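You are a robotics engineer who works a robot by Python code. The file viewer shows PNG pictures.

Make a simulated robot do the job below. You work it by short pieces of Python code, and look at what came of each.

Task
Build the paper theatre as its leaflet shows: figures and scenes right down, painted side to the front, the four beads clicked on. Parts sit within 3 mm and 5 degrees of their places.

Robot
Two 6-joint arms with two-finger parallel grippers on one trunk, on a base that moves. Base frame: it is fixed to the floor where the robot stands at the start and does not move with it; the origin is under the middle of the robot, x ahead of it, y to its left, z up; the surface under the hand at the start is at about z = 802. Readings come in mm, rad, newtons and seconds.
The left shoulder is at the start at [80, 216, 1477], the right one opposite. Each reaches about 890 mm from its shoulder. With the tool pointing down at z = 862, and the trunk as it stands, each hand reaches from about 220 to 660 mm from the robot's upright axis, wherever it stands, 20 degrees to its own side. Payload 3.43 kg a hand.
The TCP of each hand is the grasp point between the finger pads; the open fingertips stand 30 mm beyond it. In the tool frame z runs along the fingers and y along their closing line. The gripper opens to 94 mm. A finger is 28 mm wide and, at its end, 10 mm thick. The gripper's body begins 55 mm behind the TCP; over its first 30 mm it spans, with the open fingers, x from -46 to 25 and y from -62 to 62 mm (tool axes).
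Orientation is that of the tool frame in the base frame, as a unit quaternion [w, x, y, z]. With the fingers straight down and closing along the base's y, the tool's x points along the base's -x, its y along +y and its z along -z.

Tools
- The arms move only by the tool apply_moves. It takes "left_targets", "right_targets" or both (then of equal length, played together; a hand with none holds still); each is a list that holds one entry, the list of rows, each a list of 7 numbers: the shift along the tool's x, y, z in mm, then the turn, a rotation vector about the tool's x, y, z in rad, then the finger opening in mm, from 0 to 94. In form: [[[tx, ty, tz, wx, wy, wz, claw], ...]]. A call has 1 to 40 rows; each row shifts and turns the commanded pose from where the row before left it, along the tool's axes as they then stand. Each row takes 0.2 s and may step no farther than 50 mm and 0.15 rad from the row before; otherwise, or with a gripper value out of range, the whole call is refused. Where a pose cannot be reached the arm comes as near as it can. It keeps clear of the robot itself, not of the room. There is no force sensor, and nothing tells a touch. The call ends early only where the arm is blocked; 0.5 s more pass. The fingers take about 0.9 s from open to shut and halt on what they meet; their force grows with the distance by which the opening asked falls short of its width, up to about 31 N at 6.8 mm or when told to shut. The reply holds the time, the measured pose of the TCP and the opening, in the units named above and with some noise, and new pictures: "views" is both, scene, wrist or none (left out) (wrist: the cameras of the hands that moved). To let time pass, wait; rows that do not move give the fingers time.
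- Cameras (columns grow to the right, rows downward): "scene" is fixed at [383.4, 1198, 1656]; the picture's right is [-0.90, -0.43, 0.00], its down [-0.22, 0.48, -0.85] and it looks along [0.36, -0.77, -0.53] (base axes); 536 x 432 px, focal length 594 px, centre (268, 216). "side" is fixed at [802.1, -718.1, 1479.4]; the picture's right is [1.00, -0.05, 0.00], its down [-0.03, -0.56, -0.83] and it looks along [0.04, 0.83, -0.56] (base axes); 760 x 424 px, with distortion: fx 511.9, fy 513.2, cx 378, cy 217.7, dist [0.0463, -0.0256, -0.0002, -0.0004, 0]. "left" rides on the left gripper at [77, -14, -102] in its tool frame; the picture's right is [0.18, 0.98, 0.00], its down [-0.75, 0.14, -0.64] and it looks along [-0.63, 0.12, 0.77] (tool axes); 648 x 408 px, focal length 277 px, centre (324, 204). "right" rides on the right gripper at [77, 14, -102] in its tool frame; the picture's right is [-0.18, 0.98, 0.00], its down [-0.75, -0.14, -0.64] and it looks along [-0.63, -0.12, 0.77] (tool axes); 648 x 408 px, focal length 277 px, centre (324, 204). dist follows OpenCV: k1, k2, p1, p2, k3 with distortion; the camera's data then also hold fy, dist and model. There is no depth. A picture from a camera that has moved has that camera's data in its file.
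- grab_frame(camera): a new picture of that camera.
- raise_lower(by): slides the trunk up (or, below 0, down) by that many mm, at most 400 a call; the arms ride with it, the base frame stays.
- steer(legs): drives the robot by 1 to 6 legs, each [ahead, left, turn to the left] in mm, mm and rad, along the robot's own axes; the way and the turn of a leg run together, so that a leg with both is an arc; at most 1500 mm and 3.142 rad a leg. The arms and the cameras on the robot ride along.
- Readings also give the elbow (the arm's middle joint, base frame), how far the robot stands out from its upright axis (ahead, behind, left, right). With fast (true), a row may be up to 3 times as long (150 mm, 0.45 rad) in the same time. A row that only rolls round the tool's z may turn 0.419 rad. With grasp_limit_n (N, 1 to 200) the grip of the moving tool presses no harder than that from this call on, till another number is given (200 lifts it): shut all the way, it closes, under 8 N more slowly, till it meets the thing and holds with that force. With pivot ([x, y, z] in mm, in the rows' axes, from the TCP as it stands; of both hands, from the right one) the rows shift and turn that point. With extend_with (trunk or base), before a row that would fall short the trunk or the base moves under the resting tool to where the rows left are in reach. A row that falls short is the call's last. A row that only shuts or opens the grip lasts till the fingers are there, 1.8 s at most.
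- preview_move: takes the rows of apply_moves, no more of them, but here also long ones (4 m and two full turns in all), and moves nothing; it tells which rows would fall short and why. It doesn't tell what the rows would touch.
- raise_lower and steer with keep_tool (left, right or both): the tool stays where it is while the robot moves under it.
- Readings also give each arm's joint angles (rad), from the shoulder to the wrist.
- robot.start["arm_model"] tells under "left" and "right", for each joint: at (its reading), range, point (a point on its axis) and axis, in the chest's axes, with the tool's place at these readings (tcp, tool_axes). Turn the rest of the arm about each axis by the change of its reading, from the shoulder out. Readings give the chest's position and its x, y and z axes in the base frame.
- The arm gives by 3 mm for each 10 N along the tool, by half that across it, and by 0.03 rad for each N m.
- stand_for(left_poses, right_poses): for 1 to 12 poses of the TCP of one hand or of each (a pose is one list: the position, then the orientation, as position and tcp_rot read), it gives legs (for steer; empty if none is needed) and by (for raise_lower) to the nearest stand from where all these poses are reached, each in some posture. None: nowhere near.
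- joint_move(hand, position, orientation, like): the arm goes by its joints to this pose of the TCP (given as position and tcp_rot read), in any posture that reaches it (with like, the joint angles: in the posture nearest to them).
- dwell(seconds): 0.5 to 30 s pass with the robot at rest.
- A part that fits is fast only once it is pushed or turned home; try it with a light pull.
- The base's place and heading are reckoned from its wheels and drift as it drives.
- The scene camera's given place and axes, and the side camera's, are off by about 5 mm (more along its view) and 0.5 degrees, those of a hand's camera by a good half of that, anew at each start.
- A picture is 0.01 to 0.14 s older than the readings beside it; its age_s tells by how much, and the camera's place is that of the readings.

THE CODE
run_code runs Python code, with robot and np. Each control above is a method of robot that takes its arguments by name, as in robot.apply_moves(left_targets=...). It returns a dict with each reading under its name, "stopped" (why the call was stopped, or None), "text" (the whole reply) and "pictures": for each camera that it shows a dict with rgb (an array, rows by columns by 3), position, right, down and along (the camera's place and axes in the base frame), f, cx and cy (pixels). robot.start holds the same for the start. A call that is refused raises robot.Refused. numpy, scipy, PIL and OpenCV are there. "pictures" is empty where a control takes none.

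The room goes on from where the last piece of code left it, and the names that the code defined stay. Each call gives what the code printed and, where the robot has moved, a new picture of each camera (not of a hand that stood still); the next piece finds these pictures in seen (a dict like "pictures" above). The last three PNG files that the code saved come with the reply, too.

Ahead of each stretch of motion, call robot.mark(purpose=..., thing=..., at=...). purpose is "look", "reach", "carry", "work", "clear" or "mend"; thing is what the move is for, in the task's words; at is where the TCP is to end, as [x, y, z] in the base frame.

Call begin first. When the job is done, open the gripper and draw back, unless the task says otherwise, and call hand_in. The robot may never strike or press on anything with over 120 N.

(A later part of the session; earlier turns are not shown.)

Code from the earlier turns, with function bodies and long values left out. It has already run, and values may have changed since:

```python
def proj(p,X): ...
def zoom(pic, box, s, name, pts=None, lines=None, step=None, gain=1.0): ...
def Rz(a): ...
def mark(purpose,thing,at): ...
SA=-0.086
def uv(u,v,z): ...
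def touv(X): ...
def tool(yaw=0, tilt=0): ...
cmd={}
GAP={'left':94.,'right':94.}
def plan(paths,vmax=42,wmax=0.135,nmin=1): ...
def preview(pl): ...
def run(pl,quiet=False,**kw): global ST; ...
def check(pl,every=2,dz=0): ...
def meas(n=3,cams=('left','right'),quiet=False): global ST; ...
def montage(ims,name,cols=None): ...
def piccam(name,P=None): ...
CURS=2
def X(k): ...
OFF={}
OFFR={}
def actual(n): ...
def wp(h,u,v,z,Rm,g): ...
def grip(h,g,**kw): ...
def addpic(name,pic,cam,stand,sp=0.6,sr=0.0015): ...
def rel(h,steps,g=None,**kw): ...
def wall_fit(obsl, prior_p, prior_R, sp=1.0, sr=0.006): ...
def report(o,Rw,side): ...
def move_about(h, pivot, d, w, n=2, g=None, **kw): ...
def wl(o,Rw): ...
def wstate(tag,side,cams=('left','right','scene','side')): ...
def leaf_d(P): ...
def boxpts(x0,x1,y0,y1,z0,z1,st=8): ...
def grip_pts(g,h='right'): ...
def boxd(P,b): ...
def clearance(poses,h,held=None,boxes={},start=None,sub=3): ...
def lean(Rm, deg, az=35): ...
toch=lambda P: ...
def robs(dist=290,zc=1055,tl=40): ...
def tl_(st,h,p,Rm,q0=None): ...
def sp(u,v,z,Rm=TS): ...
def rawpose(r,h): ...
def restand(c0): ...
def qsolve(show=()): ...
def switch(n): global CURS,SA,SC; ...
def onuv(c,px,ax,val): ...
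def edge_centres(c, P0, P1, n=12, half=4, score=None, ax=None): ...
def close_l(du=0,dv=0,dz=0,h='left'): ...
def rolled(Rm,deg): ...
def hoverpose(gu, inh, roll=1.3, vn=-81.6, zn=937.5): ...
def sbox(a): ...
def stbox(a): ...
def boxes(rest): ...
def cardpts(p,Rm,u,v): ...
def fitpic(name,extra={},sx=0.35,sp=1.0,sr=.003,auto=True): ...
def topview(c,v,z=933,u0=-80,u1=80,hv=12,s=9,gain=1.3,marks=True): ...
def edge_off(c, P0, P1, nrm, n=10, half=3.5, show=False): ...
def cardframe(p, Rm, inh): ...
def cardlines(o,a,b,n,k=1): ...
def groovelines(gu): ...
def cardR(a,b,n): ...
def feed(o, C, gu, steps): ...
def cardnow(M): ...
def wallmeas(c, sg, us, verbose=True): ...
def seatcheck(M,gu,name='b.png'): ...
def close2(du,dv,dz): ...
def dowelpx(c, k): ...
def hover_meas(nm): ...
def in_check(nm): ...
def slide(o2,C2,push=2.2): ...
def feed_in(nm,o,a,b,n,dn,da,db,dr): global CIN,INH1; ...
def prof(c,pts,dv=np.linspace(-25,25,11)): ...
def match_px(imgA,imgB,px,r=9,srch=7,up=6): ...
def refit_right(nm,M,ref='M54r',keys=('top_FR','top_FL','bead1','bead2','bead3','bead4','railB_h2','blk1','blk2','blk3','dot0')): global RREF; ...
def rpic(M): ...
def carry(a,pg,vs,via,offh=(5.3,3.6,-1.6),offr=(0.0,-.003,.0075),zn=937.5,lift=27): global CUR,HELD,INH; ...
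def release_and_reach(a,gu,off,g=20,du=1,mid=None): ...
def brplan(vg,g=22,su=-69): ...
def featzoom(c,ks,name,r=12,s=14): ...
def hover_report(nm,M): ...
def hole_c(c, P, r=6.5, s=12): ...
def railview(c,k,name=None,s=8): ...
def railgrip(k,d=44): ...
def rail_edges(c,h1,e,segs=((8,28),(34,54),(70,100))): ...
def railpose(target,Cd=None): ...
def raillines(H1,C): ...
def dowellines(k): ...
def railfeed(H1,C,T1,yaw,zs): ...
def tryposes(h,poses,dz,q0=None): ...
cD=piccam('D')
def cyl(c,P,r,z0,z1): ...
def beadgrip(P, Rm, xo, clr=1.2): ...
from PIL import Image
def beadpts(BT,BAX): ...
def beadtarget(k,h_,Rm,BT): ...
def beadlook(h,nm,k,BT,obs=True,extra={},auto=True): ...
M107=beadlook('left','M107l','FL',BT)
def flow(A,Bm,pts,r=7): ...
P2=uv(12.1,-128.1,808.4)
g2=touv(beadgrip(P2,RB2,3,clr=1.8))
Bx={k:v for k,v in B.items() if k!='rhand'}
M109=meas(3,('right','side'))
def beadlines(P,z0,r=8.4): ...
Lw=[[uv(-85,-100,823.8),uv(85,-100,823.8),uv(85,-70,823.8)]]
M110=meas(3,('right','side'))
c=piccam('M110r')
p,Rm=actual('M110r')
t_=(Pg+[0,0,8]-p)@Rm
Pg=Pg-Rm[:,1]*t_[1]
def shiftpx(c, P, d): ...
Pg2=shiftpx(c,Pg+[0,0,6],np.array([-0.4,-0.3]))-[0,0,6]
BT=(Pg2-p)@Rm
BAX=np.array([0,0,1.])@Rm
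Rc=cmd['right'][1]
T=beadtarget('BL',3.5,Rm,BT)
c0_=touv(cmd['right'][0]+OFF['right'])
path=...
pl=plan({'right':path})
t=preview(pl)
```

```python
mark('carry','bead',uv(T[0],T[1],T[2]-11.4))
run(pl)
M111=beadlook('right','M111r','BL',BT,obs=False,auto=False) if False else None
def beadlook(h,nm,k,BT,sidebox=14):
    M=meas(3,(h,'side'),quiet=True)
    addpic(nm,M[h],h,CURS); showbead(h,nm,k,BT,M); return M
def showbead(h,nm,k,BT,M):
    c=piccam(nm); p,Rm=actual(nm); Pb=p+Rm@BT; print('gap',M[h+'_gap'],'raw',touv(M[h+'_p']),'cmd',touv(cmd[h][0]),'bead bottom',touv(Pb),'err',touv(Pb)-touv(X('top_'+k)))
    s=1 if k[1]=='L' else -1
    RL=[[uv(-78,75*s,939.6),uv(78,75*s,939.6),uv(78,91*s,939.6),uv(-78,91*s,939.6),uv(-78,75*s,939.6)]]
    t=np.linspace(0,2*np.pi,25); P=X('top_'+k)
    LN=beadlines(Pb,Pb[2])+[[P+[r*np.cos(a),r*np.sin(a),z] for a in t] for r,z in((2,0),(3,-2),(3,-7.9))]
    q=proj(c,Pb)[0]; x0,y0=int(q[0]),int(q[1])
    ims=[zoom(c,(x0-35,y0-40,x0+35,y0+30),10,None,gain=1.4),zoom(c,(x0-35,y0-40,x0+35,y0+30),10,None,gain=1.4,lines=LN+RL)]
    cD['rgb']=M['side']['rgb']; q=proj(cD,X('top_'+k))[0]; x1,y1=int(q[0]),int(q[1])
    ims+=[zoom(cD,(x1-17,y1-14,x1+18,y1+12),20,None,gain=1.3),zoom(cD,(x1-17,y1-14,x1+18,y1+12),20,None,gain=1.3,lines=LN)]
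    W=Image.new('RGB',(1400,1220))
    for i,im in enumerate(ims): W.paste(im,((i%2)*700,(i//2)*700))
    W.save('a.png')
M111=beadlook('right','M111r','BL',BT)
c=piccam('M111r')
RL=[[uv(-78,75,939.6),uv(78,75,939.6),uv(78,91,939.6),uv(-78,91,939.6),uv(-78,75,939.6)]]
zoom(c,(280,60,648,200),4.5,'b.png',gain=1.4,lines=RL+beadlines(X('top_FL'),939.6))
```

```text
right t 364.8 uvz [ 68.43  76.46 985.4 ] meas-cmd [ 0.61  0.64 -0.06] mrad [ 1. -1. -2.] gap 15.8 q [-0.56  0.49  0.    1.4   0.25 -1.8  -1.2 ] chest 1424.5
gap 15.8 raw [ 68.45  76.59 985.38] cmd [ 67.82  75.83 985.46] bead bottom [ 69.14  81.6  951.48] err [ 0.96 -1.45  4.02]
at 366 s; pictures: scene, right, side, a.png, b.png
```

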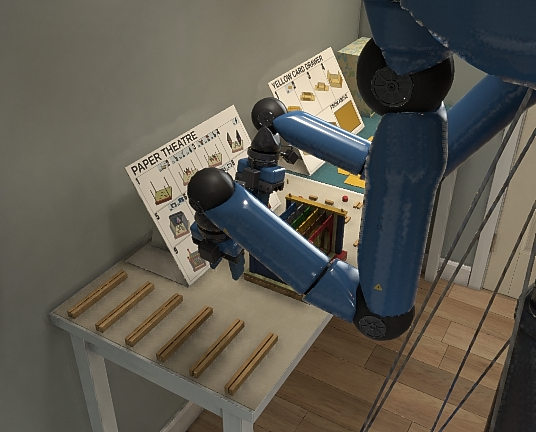

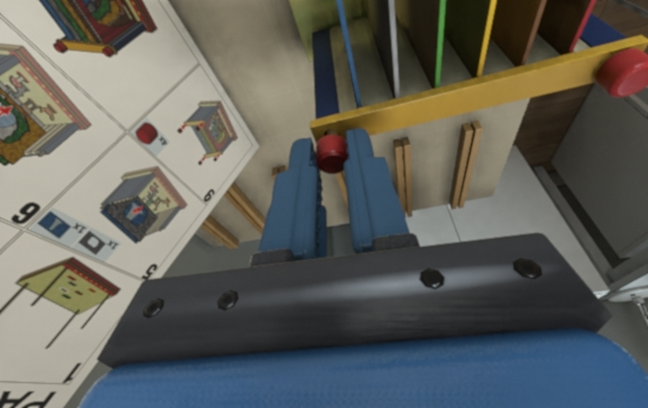

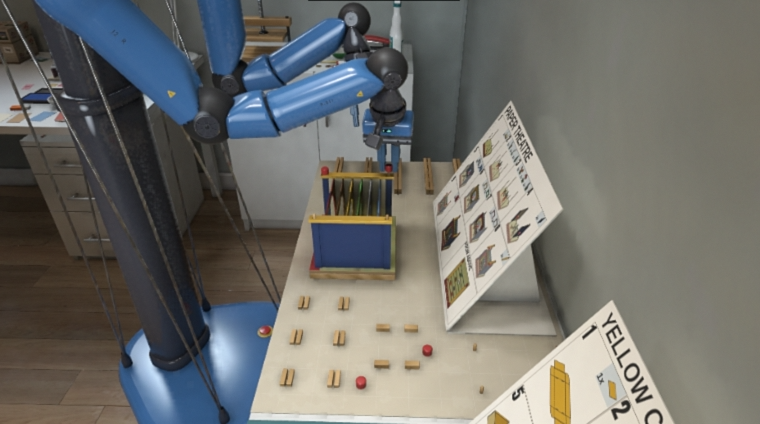

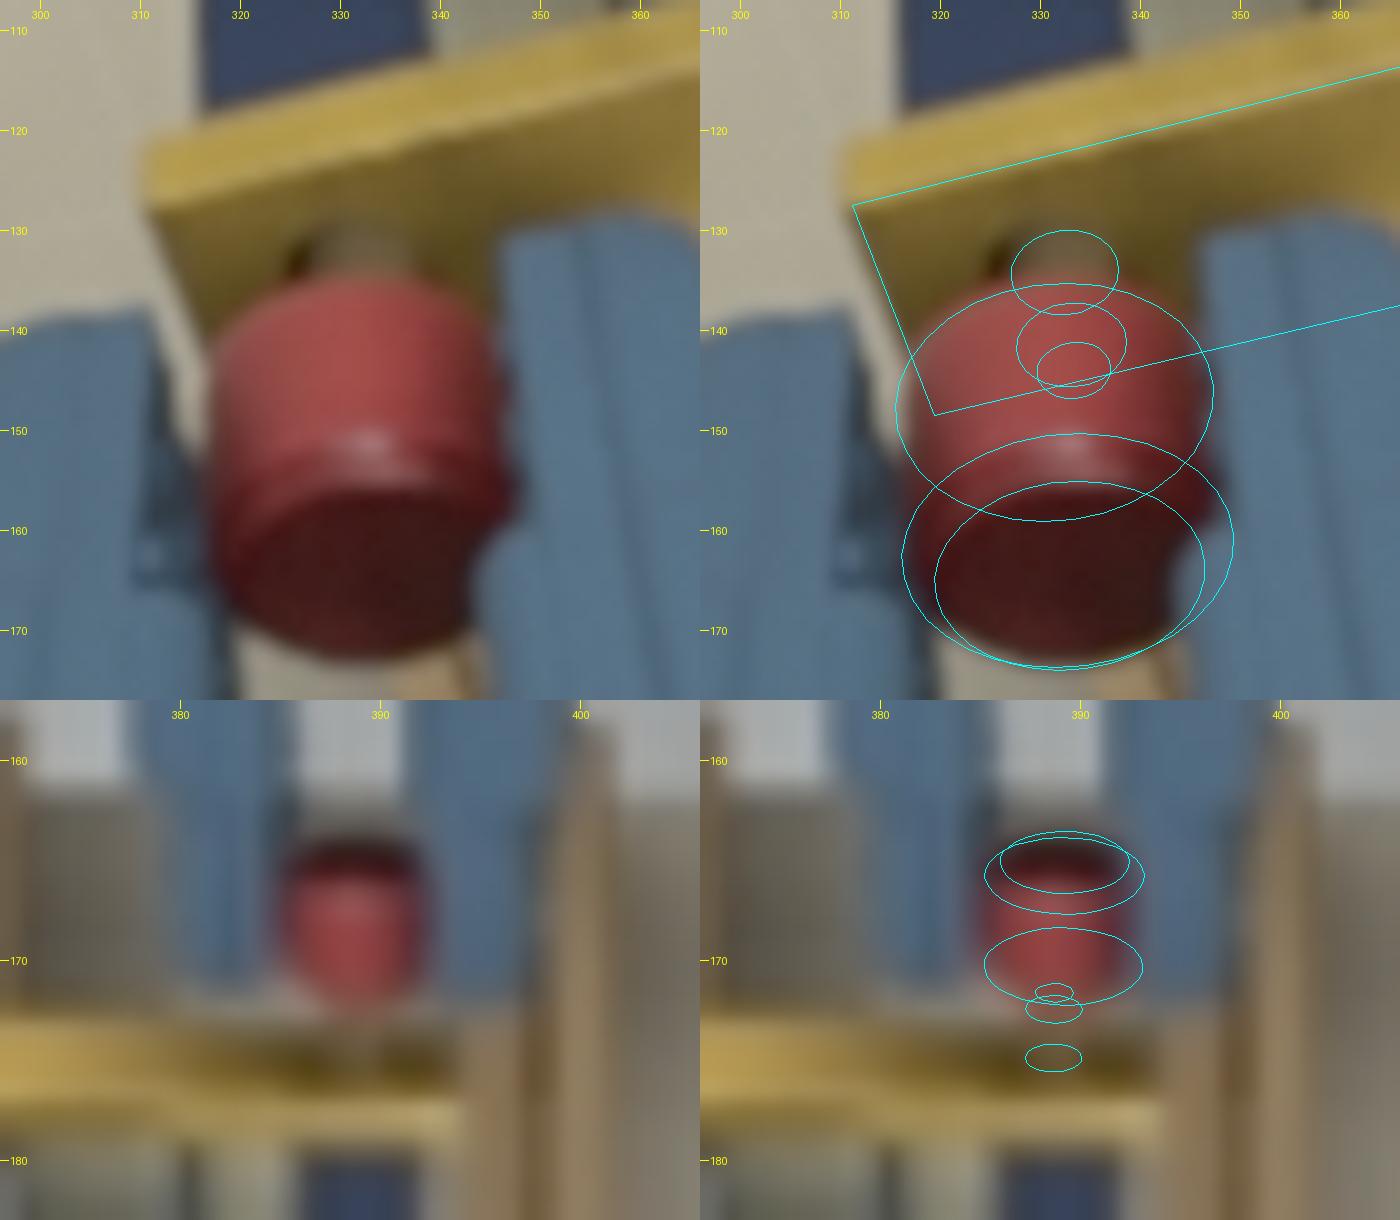

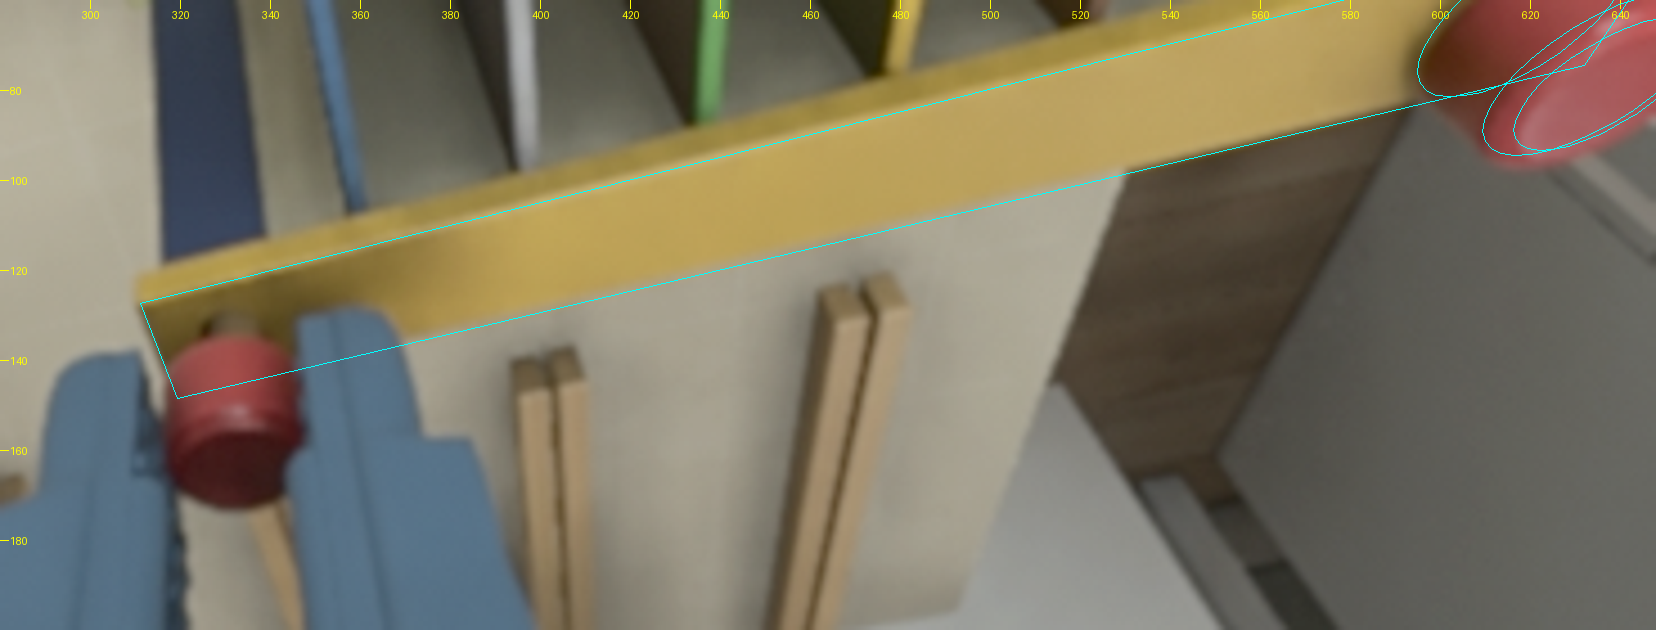

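```python
rel('right',[(-0.4,0.9,-1.6),(-0.1,0.2,-1.8)])
M112=beadlook('right','M112r','BL',BT)
```

```text
right t 367.2 uvz [ 65.68  79.88 982.4 ] meas-cmd [-1.64  2.95  0.34] mrad [ 1. -1. -2.] gap 15.8 q [-0.56  0.48  0.    1.39  0.25 -1.79 -1.2 ] chest 1424.5
gap 15.8 raw [ 66.72  79.83 982.36] cmd [ 67.32  76.93 982.06] bead bottom [ 67.39  84.84 948.45] err [-0.79  1.78  1.  ]
at 369 s; pictures: scene, right, side, a.png
```

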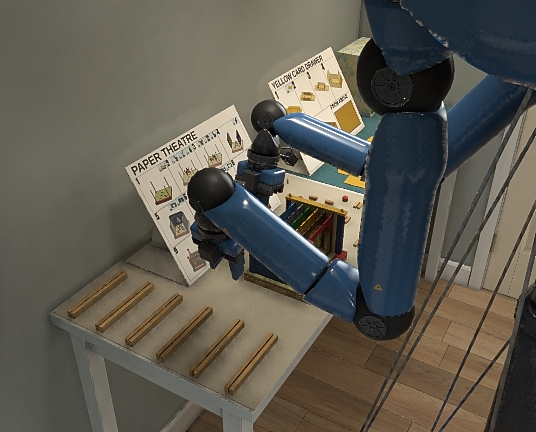

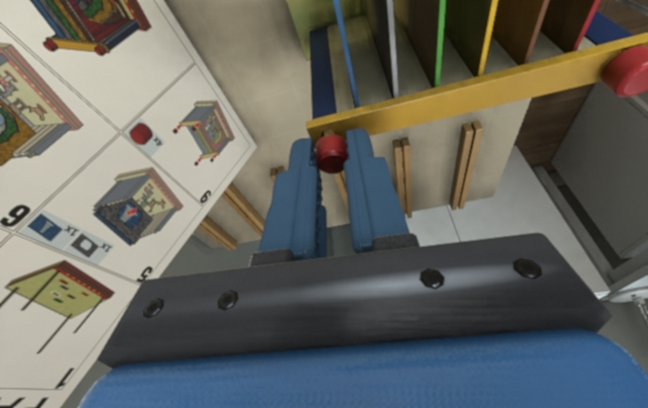

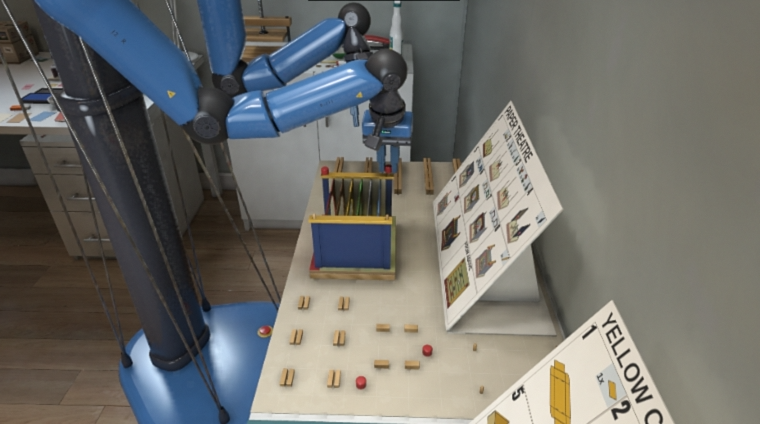

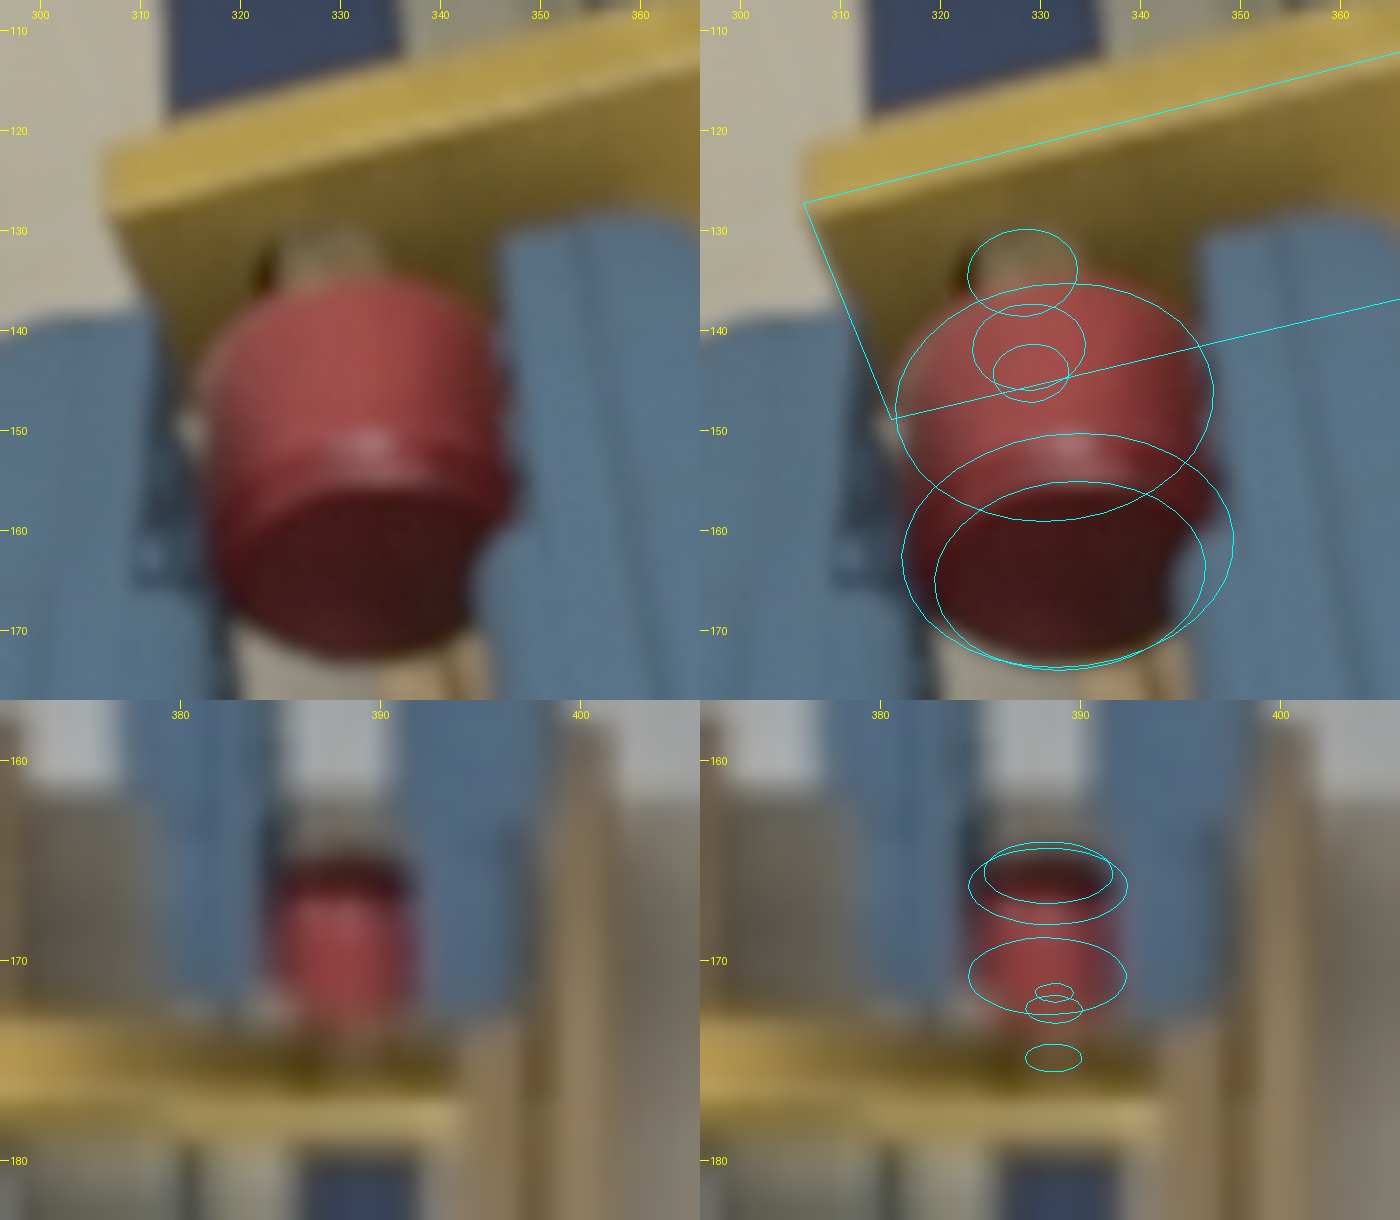

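```python
rel('right',[(0.45,-0.8,-0.6),(0,0,-1.2),(0,0,-1.7)])
M113=beadlook('right','M113r','BL',BT)
```

```text
right t 370.1 uvz [ 68.19  78.35 979.5 ] meas-cmd [0.42 2.23 0.94] mrad [ 1. -1. -2.] gap 15.8 q [-0.56  0.49  0.    1.38  0.25 -1.78 -1.2 ] chest 1424.5
gap 15.8 raw [ 67.98  78.07 979.25] cmd [ 67.77  76.13 978.56] bead bottom [ 68.59  83.15 945.35] err [ 0.41  0.1  -2.1 ]
at 372 s; pictures: scene, right, side, a.png
```

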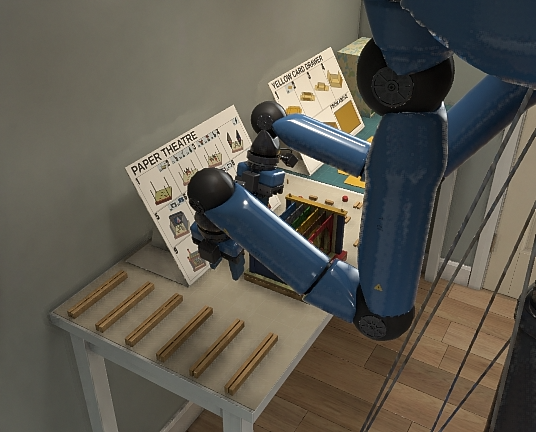

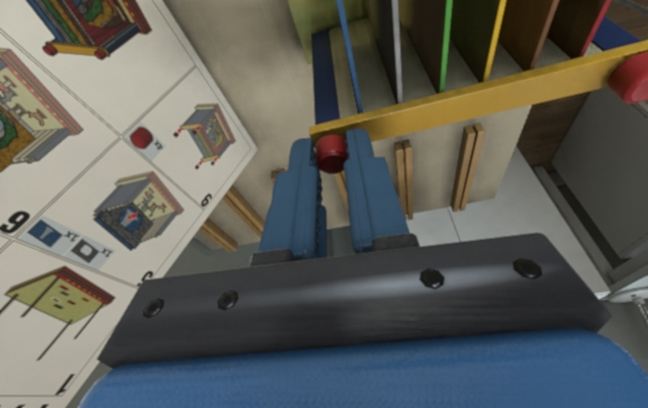

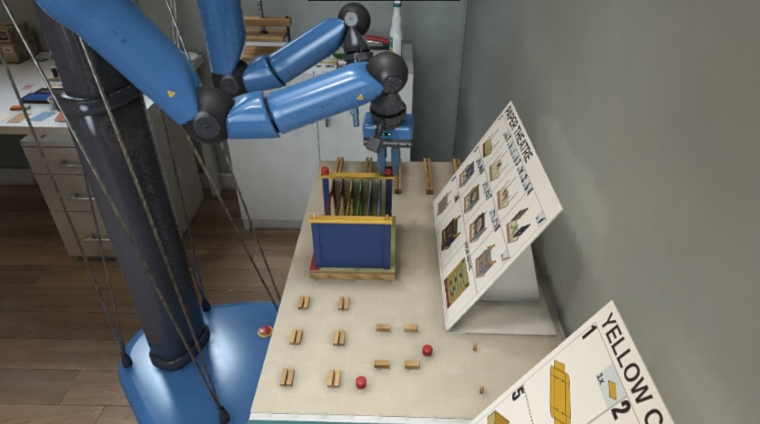

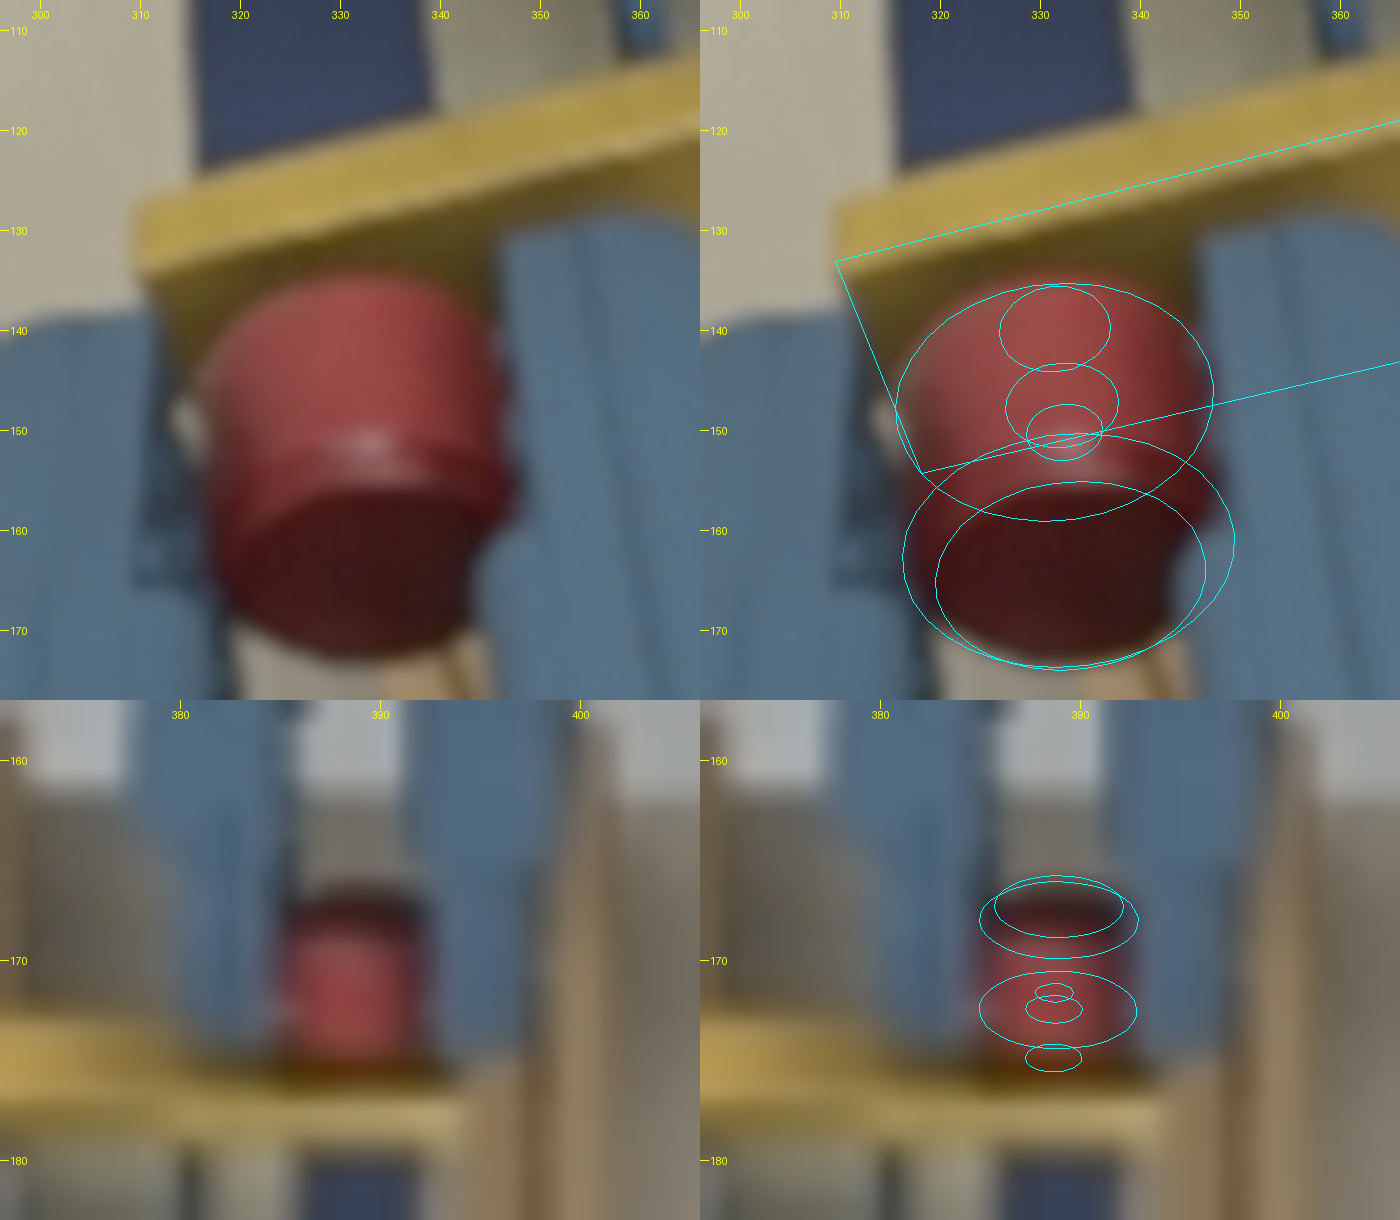

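```python
mark('work','bead',uv(67.7,78,973.5))
rel('right',[(0,0,-3.5),(0,0.2,-3.3),(0,0.2,-2.8)])
M114=beadlook('right','M114r','BL',BT)
```

```text
right t 372.6 uvz [ 67.54  79.11 974.3 ] meas-cmd [-0.23  2.58  5.34] mrad [11. -6. -1.] gap 15.9 q [-0.55  0.48  0.    1.36  0.26 -1.76 -1.21] chest 1424.3
gap 15.9 raw [ 67.68  78.11 974.03] cmd [ 67.77  76.53 968.96] bead bottom [ 68.43  83.36 940.17] err [ 0.25  0.31 -7.29]
at 374 s; pictures: scene, right, side, a.png
```

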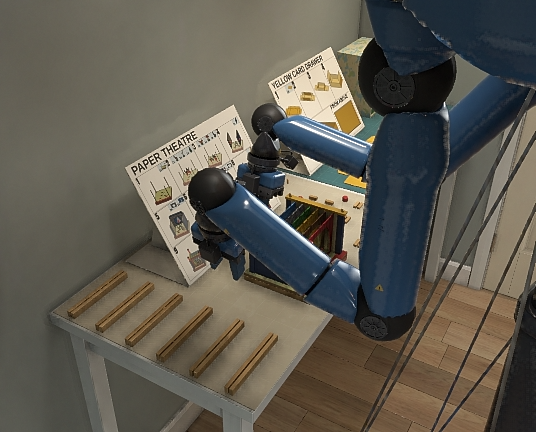

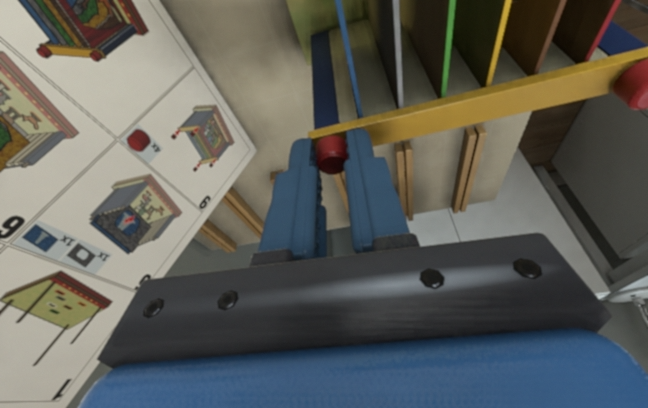

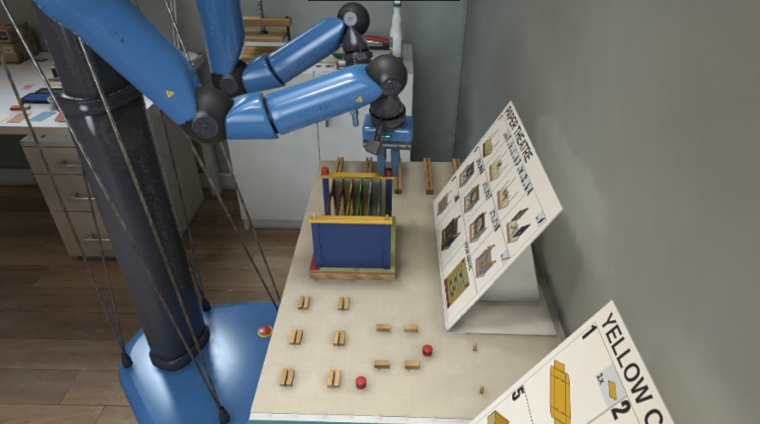

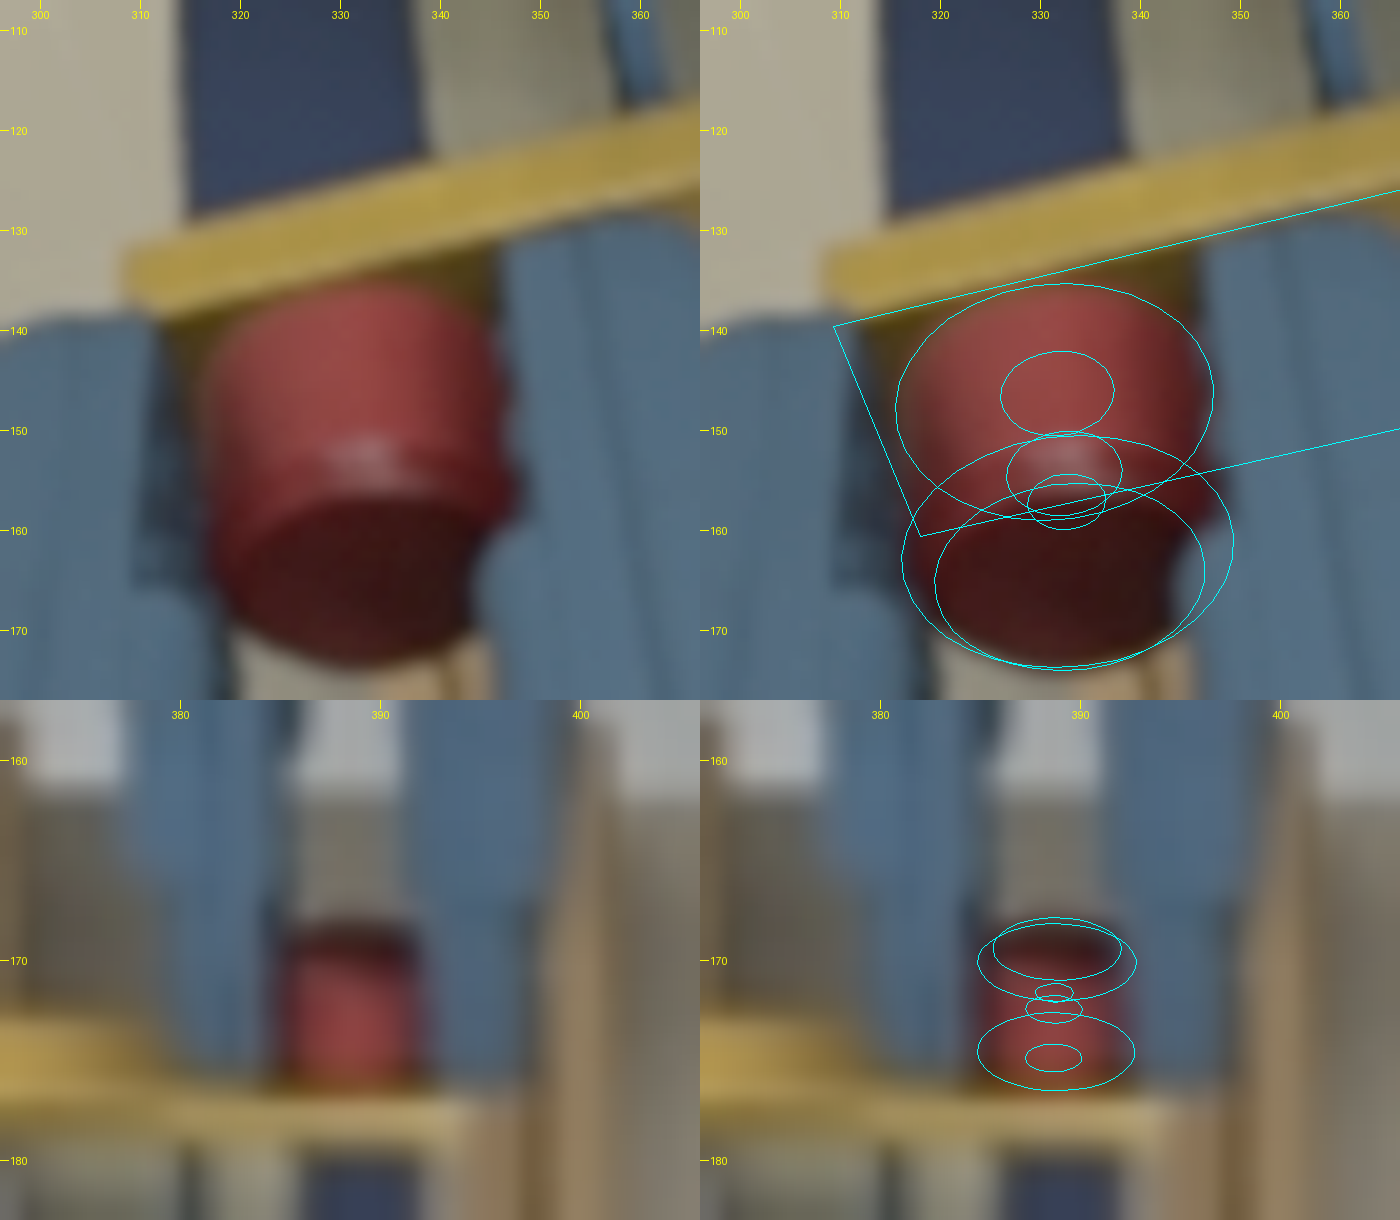

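```python
mark('work','bead',uv(67.7,78,975.7))
rel('right',[(0,-0.4,4.2),(0,0,2.7)])
M115=beadlook('right','M115r','BL',BT)
print('hand',flow(M114['right'],M115['right'],[(311,136),(332,165),(398,106),(496,87),(466,133),(140,140)],r=5))
print('side',flow(M113['side'],M115['side'],[(392,177),(324,171),(387,218),(388,169),(427,350)],r=4))
```

```text
right t 374.7 uvz [ 68.53  77.88 972.3 ] meas-cmd [ 0.76  1.75 -3.56] mrad [ 5.  0. -3.] gap 15.9 q [-0.56  0.48  0.    1.36  0.26 -1.76 -1.21] chest 1424.3
gap 15.9 raw [ 68.93  78.02 972.87] cmd [ 67.77  76.13 975.86] bead bottom [ 69.6   83.1  938.98] err [ 1.42  0.05 -8.48]
hand [[0.02, 0.11], [1.8, 0.96], [-0.03, 0.53], [-0.01, 0.45], [0.86, 1.16], [2.28, 1.89]]
side [[0.42, 0.11], [0.68, -0.05], [0.07, 0.14], [0.13, 1.88], [0.01, 0.01]]
at 376 s; pictures: scene, side, a.png
```

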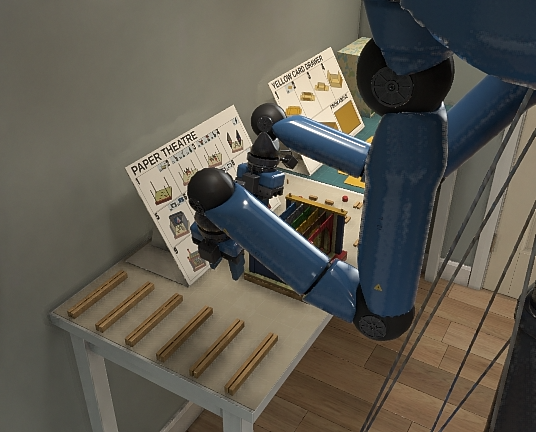

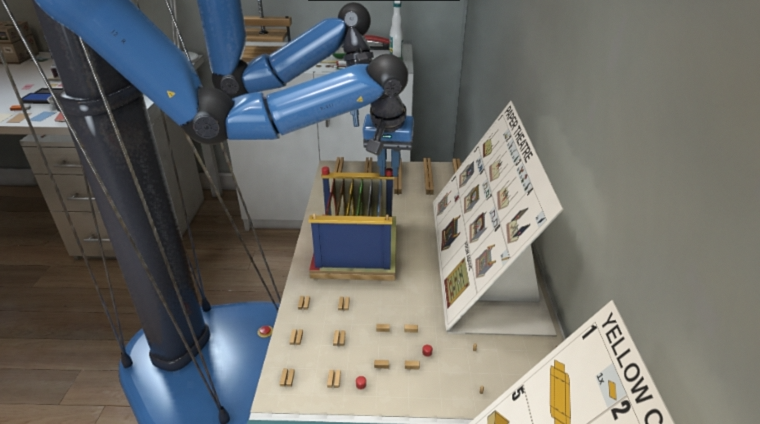

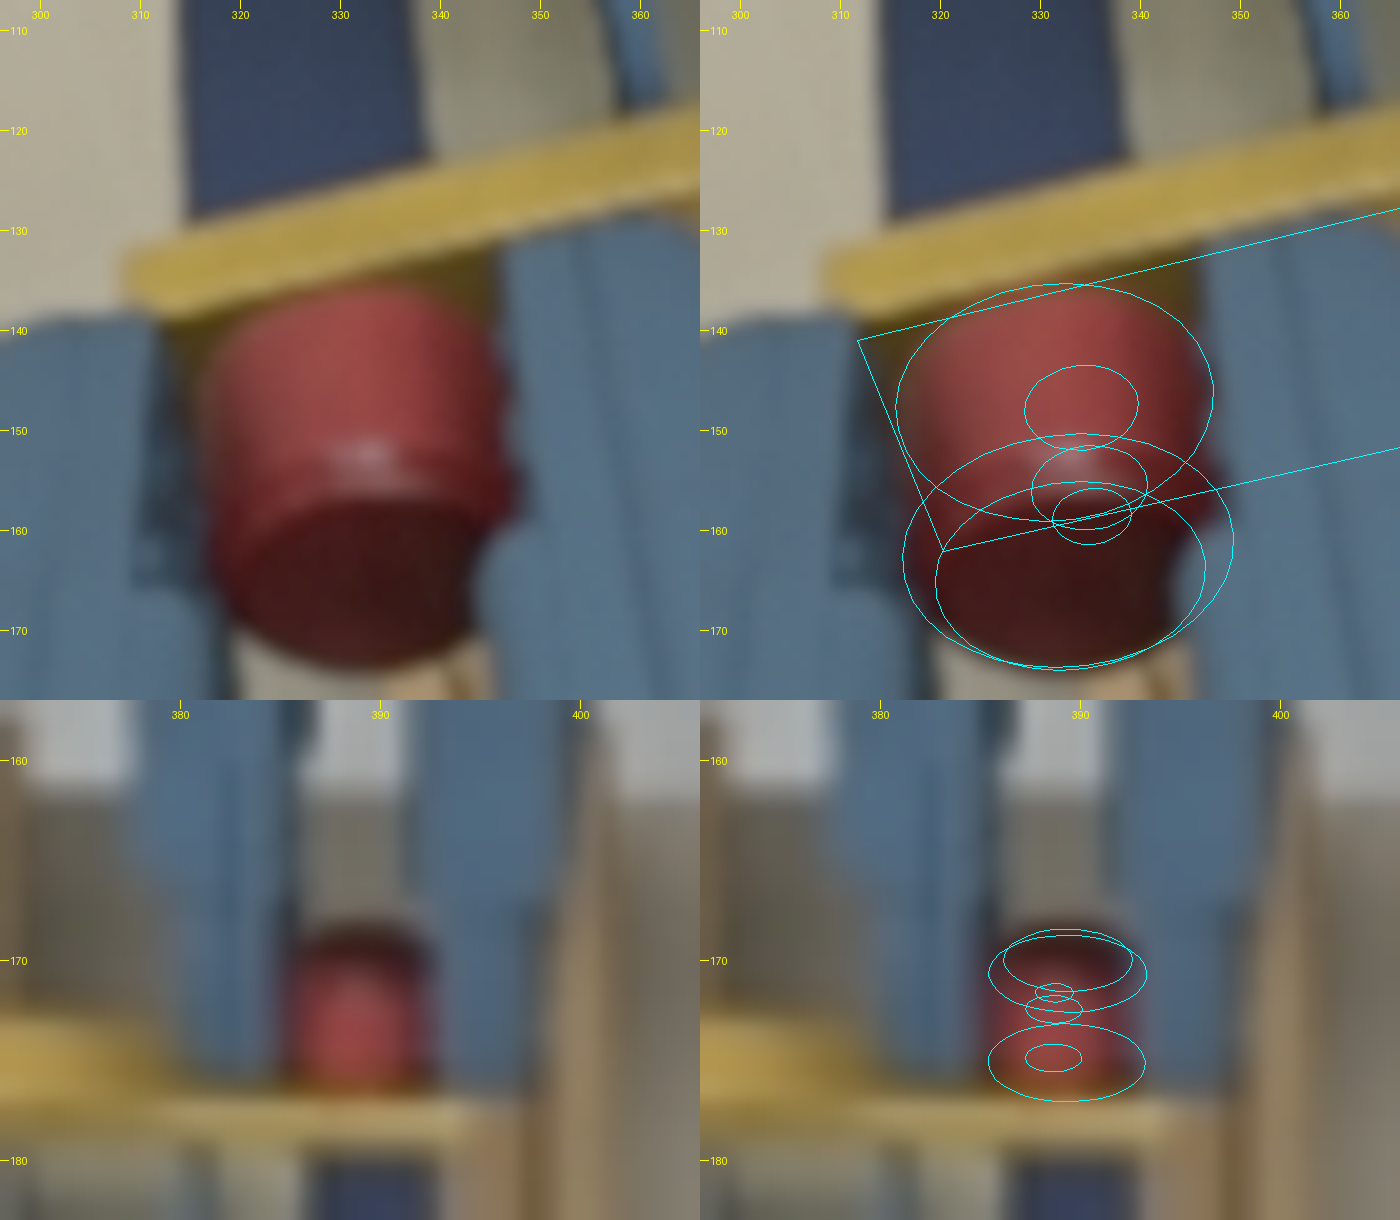

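```python
rel('right',[(-0.4,0,1.6)])
M116=beadlook('right','M116r','BL',BT)
print('hand',flow(M114['right'],M116['right'],[(311,136),(332,157),(398,106),(496,87),(466,133),(140,140)],r=5))
print('side',flow(M113['side'],M116['side'],[(392,177),(324,171),(387,218),(388,169),(427,350),(394,270),(312,277)],r=4))
print('side',flow(M115['side'],M116['side'],[(392,177),(324,171),(387,218),(388,169),(427,350),(394,270),(312,277)],r=4))
```

```text
right t 376.6 uvz [ 68.81  78.2  974.7 ] meas-cmd [ 1.43  2.07 -2.76] mrad [ 3. -4. -5.] gap 15.9 q [-0.56  0.48  0.    1.38  0.25 -1.77 -1.21] chest 1424.3
gap 15.9 raw [ 68.39  77.96 974.41] cmd [ 67.37  76.13 977.46] bead bottom [ 69.17  83.01 940.52] err [ 0.99 -0.04 -6.94]
hand [[0.01, 0.12], [0.06, 0.01], [-0.03, 0.45], [-0.07, 0.48], [0.72, 1.14], [2.94, 1.22]]
side [[0.24, 0.01], [0.3, -0.31], [0.04, 0.18], [-0.08, 1.68], [0.01, 0.01], [0.03, 0.21], [-0.07, 0.06]]
side [[-0.17, -0.09], [-0.34, -0.28], [-0.04, 0.03], [-0.24, -0.21], [0.0, 0.0], [-0.01, -0.09], [-0.13, 0.06]]
at 378 s; pictures: scene, side, a.png
```

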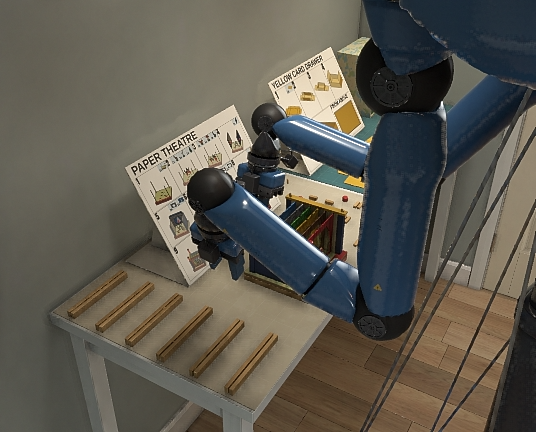

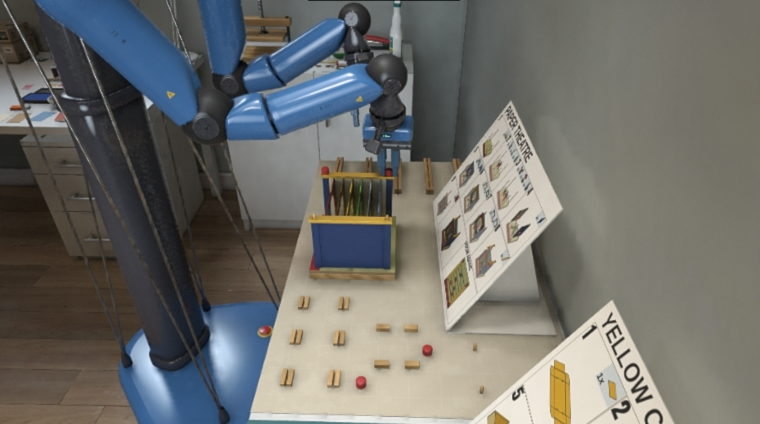

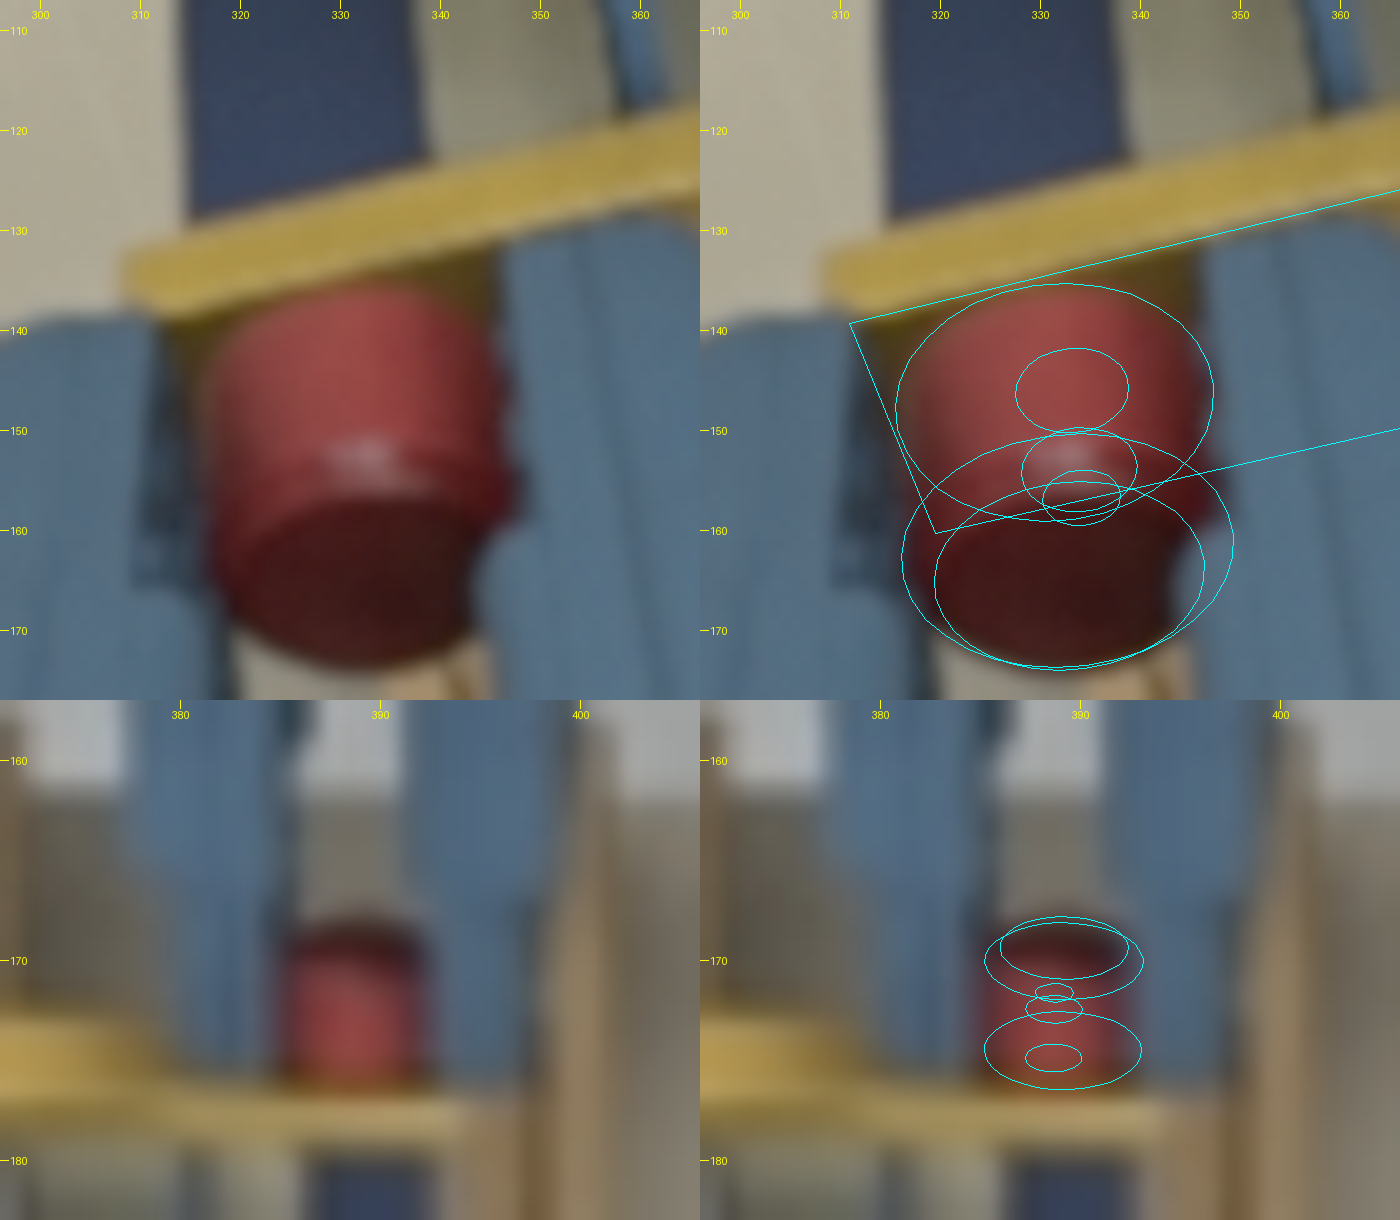

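```python
Bx['beadBL']=(59,77,74,92,939,953)
print('beads moved?',flow(M107['side'],M116['side'],[proj(cD,X('bead3'))[0],proj(cD,X('bead4'))[0]],r=6))
RB4=tool(60,15); g4=touv(beadgrip(X('bead4'),RB4,3,clr=1.8)); print(g4)
save=(dict(cmd),dict(GAP))
p_,R_=cmd['right']; p_=p_+Rz(SA)@[0,0,-3.6]; cmd['right']=(p_,R_); GAP['right']=30
OFF['right']=Rz(SA)@np.array([0.1,2.0,0.2]); r0=touv(p_+OFF['right']); print(r0)
pathR=[wp('right',r0[0],r0[1]-2,r0[2]+17,R_,30),wp('right',r0[0],r0[1]-30,998,R_,30),wp('right',64,-110,995,tool(74,15),30),wp('right',44,-290,925,tool(63,15),28),wp('right',g4[0]+1,g4[1]+6,870,RB4,28),wp('right',g4[0],g4[1],g4[2]+15.5,RB4,28)]
pl=plan({'right':pathR}); print(len(pl['right'])); check(pl,every=2)
Bx['bead4']=(25,42.2,-356.7,-339.7,802,815.5)
clearance(pl['right'],'right',boxes=Bx); print(preview(pl))
cmd.update(save[0]); GAP.update(save[1])
```

```text
beads moved? [[-0.0, -0.0], [-0.0, -0.0]]
[  31.26 -352.43  836.54]
[ 67.47  78.13 974.06]
14
right 0 [ 67.37  68.99 994.1 ] tip [ 68.01  76.59 965.08] q [-0.54  0.49  0.    1.42  0.26 -1.83 -1.21] err 0.0 elb [ 253.28 -111.61 -302.61]
right 2 [ 66.85  -8.56 997.4 ] tip [ 67.8   -0.96 968.4 ] q [-0.39  0.46  0.    1.49  0.27 -1.89 -1.31] err 0.0 elb [ 257.87 -142.64 -308.94]
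right 4 [ 64.8  -86.45 995.66] tip [ 66.68 -78.93 966.67] q [-0.23  0.44  0.    1.51  0.27 -1.9  -1.34] err 0.0 elb [ 261.52 -172.45 -312.39]
right 6 [  60.57 -163.43  986.28] tip [  63.14 -156.09  957.31] q [-0.08  0.44  0.    1.47  0.27 -1.88 -1.41] err 0.0 elb [ 268.44 -200.45 -310.89]
right 8 [  52.33 -235.19  957.37] tip [  55.45 -228.08  928.39] q [ 0.06  0.46  0.    1.35  0.27 -1.8  -1.49] err 0.0 elb [ 274.43 -227.08 -307.34]
right 10 [  42.18 -301.82  918.3 ] tip [  45.78 -294.93  889.32] q [ 0.18  0.51  0.    1.14  0.26 -1.66 -1.59] err 0.0 elb [ 286.07 -253.62 -297.45]
right 12 [  32.05 -349.05  868.48] tip [  35.94 -342.33  839.5 ] q [ 0.27  0.6   0.    0.84  0.26 -1.47 -1.69] err 0.0 elb [ 305.33 -277.29 -278.93]
right 13 [  31.16 -354.43  851.84] tip [  35.04 -347.7   822.86] q [ 0.28  0.63  0.    0.73  0.26 -1.39 -1.72] err 0.0 elb [ 314.2 -282.  -270.4]
{'hand/wallL': (15.8, 0), 'hand/wallR': (30.3, 4), 'hand/BL': (12.3, 0), 'hand/BR': (18.2, 4), 'hand/placed': (15.8, 0), 'hand/railL': (8.8, 0), 'hand/railR': (23.3, 4), 'hand/beadBL': (5.4, 0), 'hand/bead4': (7.0, 13)}
every row is in reach
at 378 s; pictures: scene, side
```

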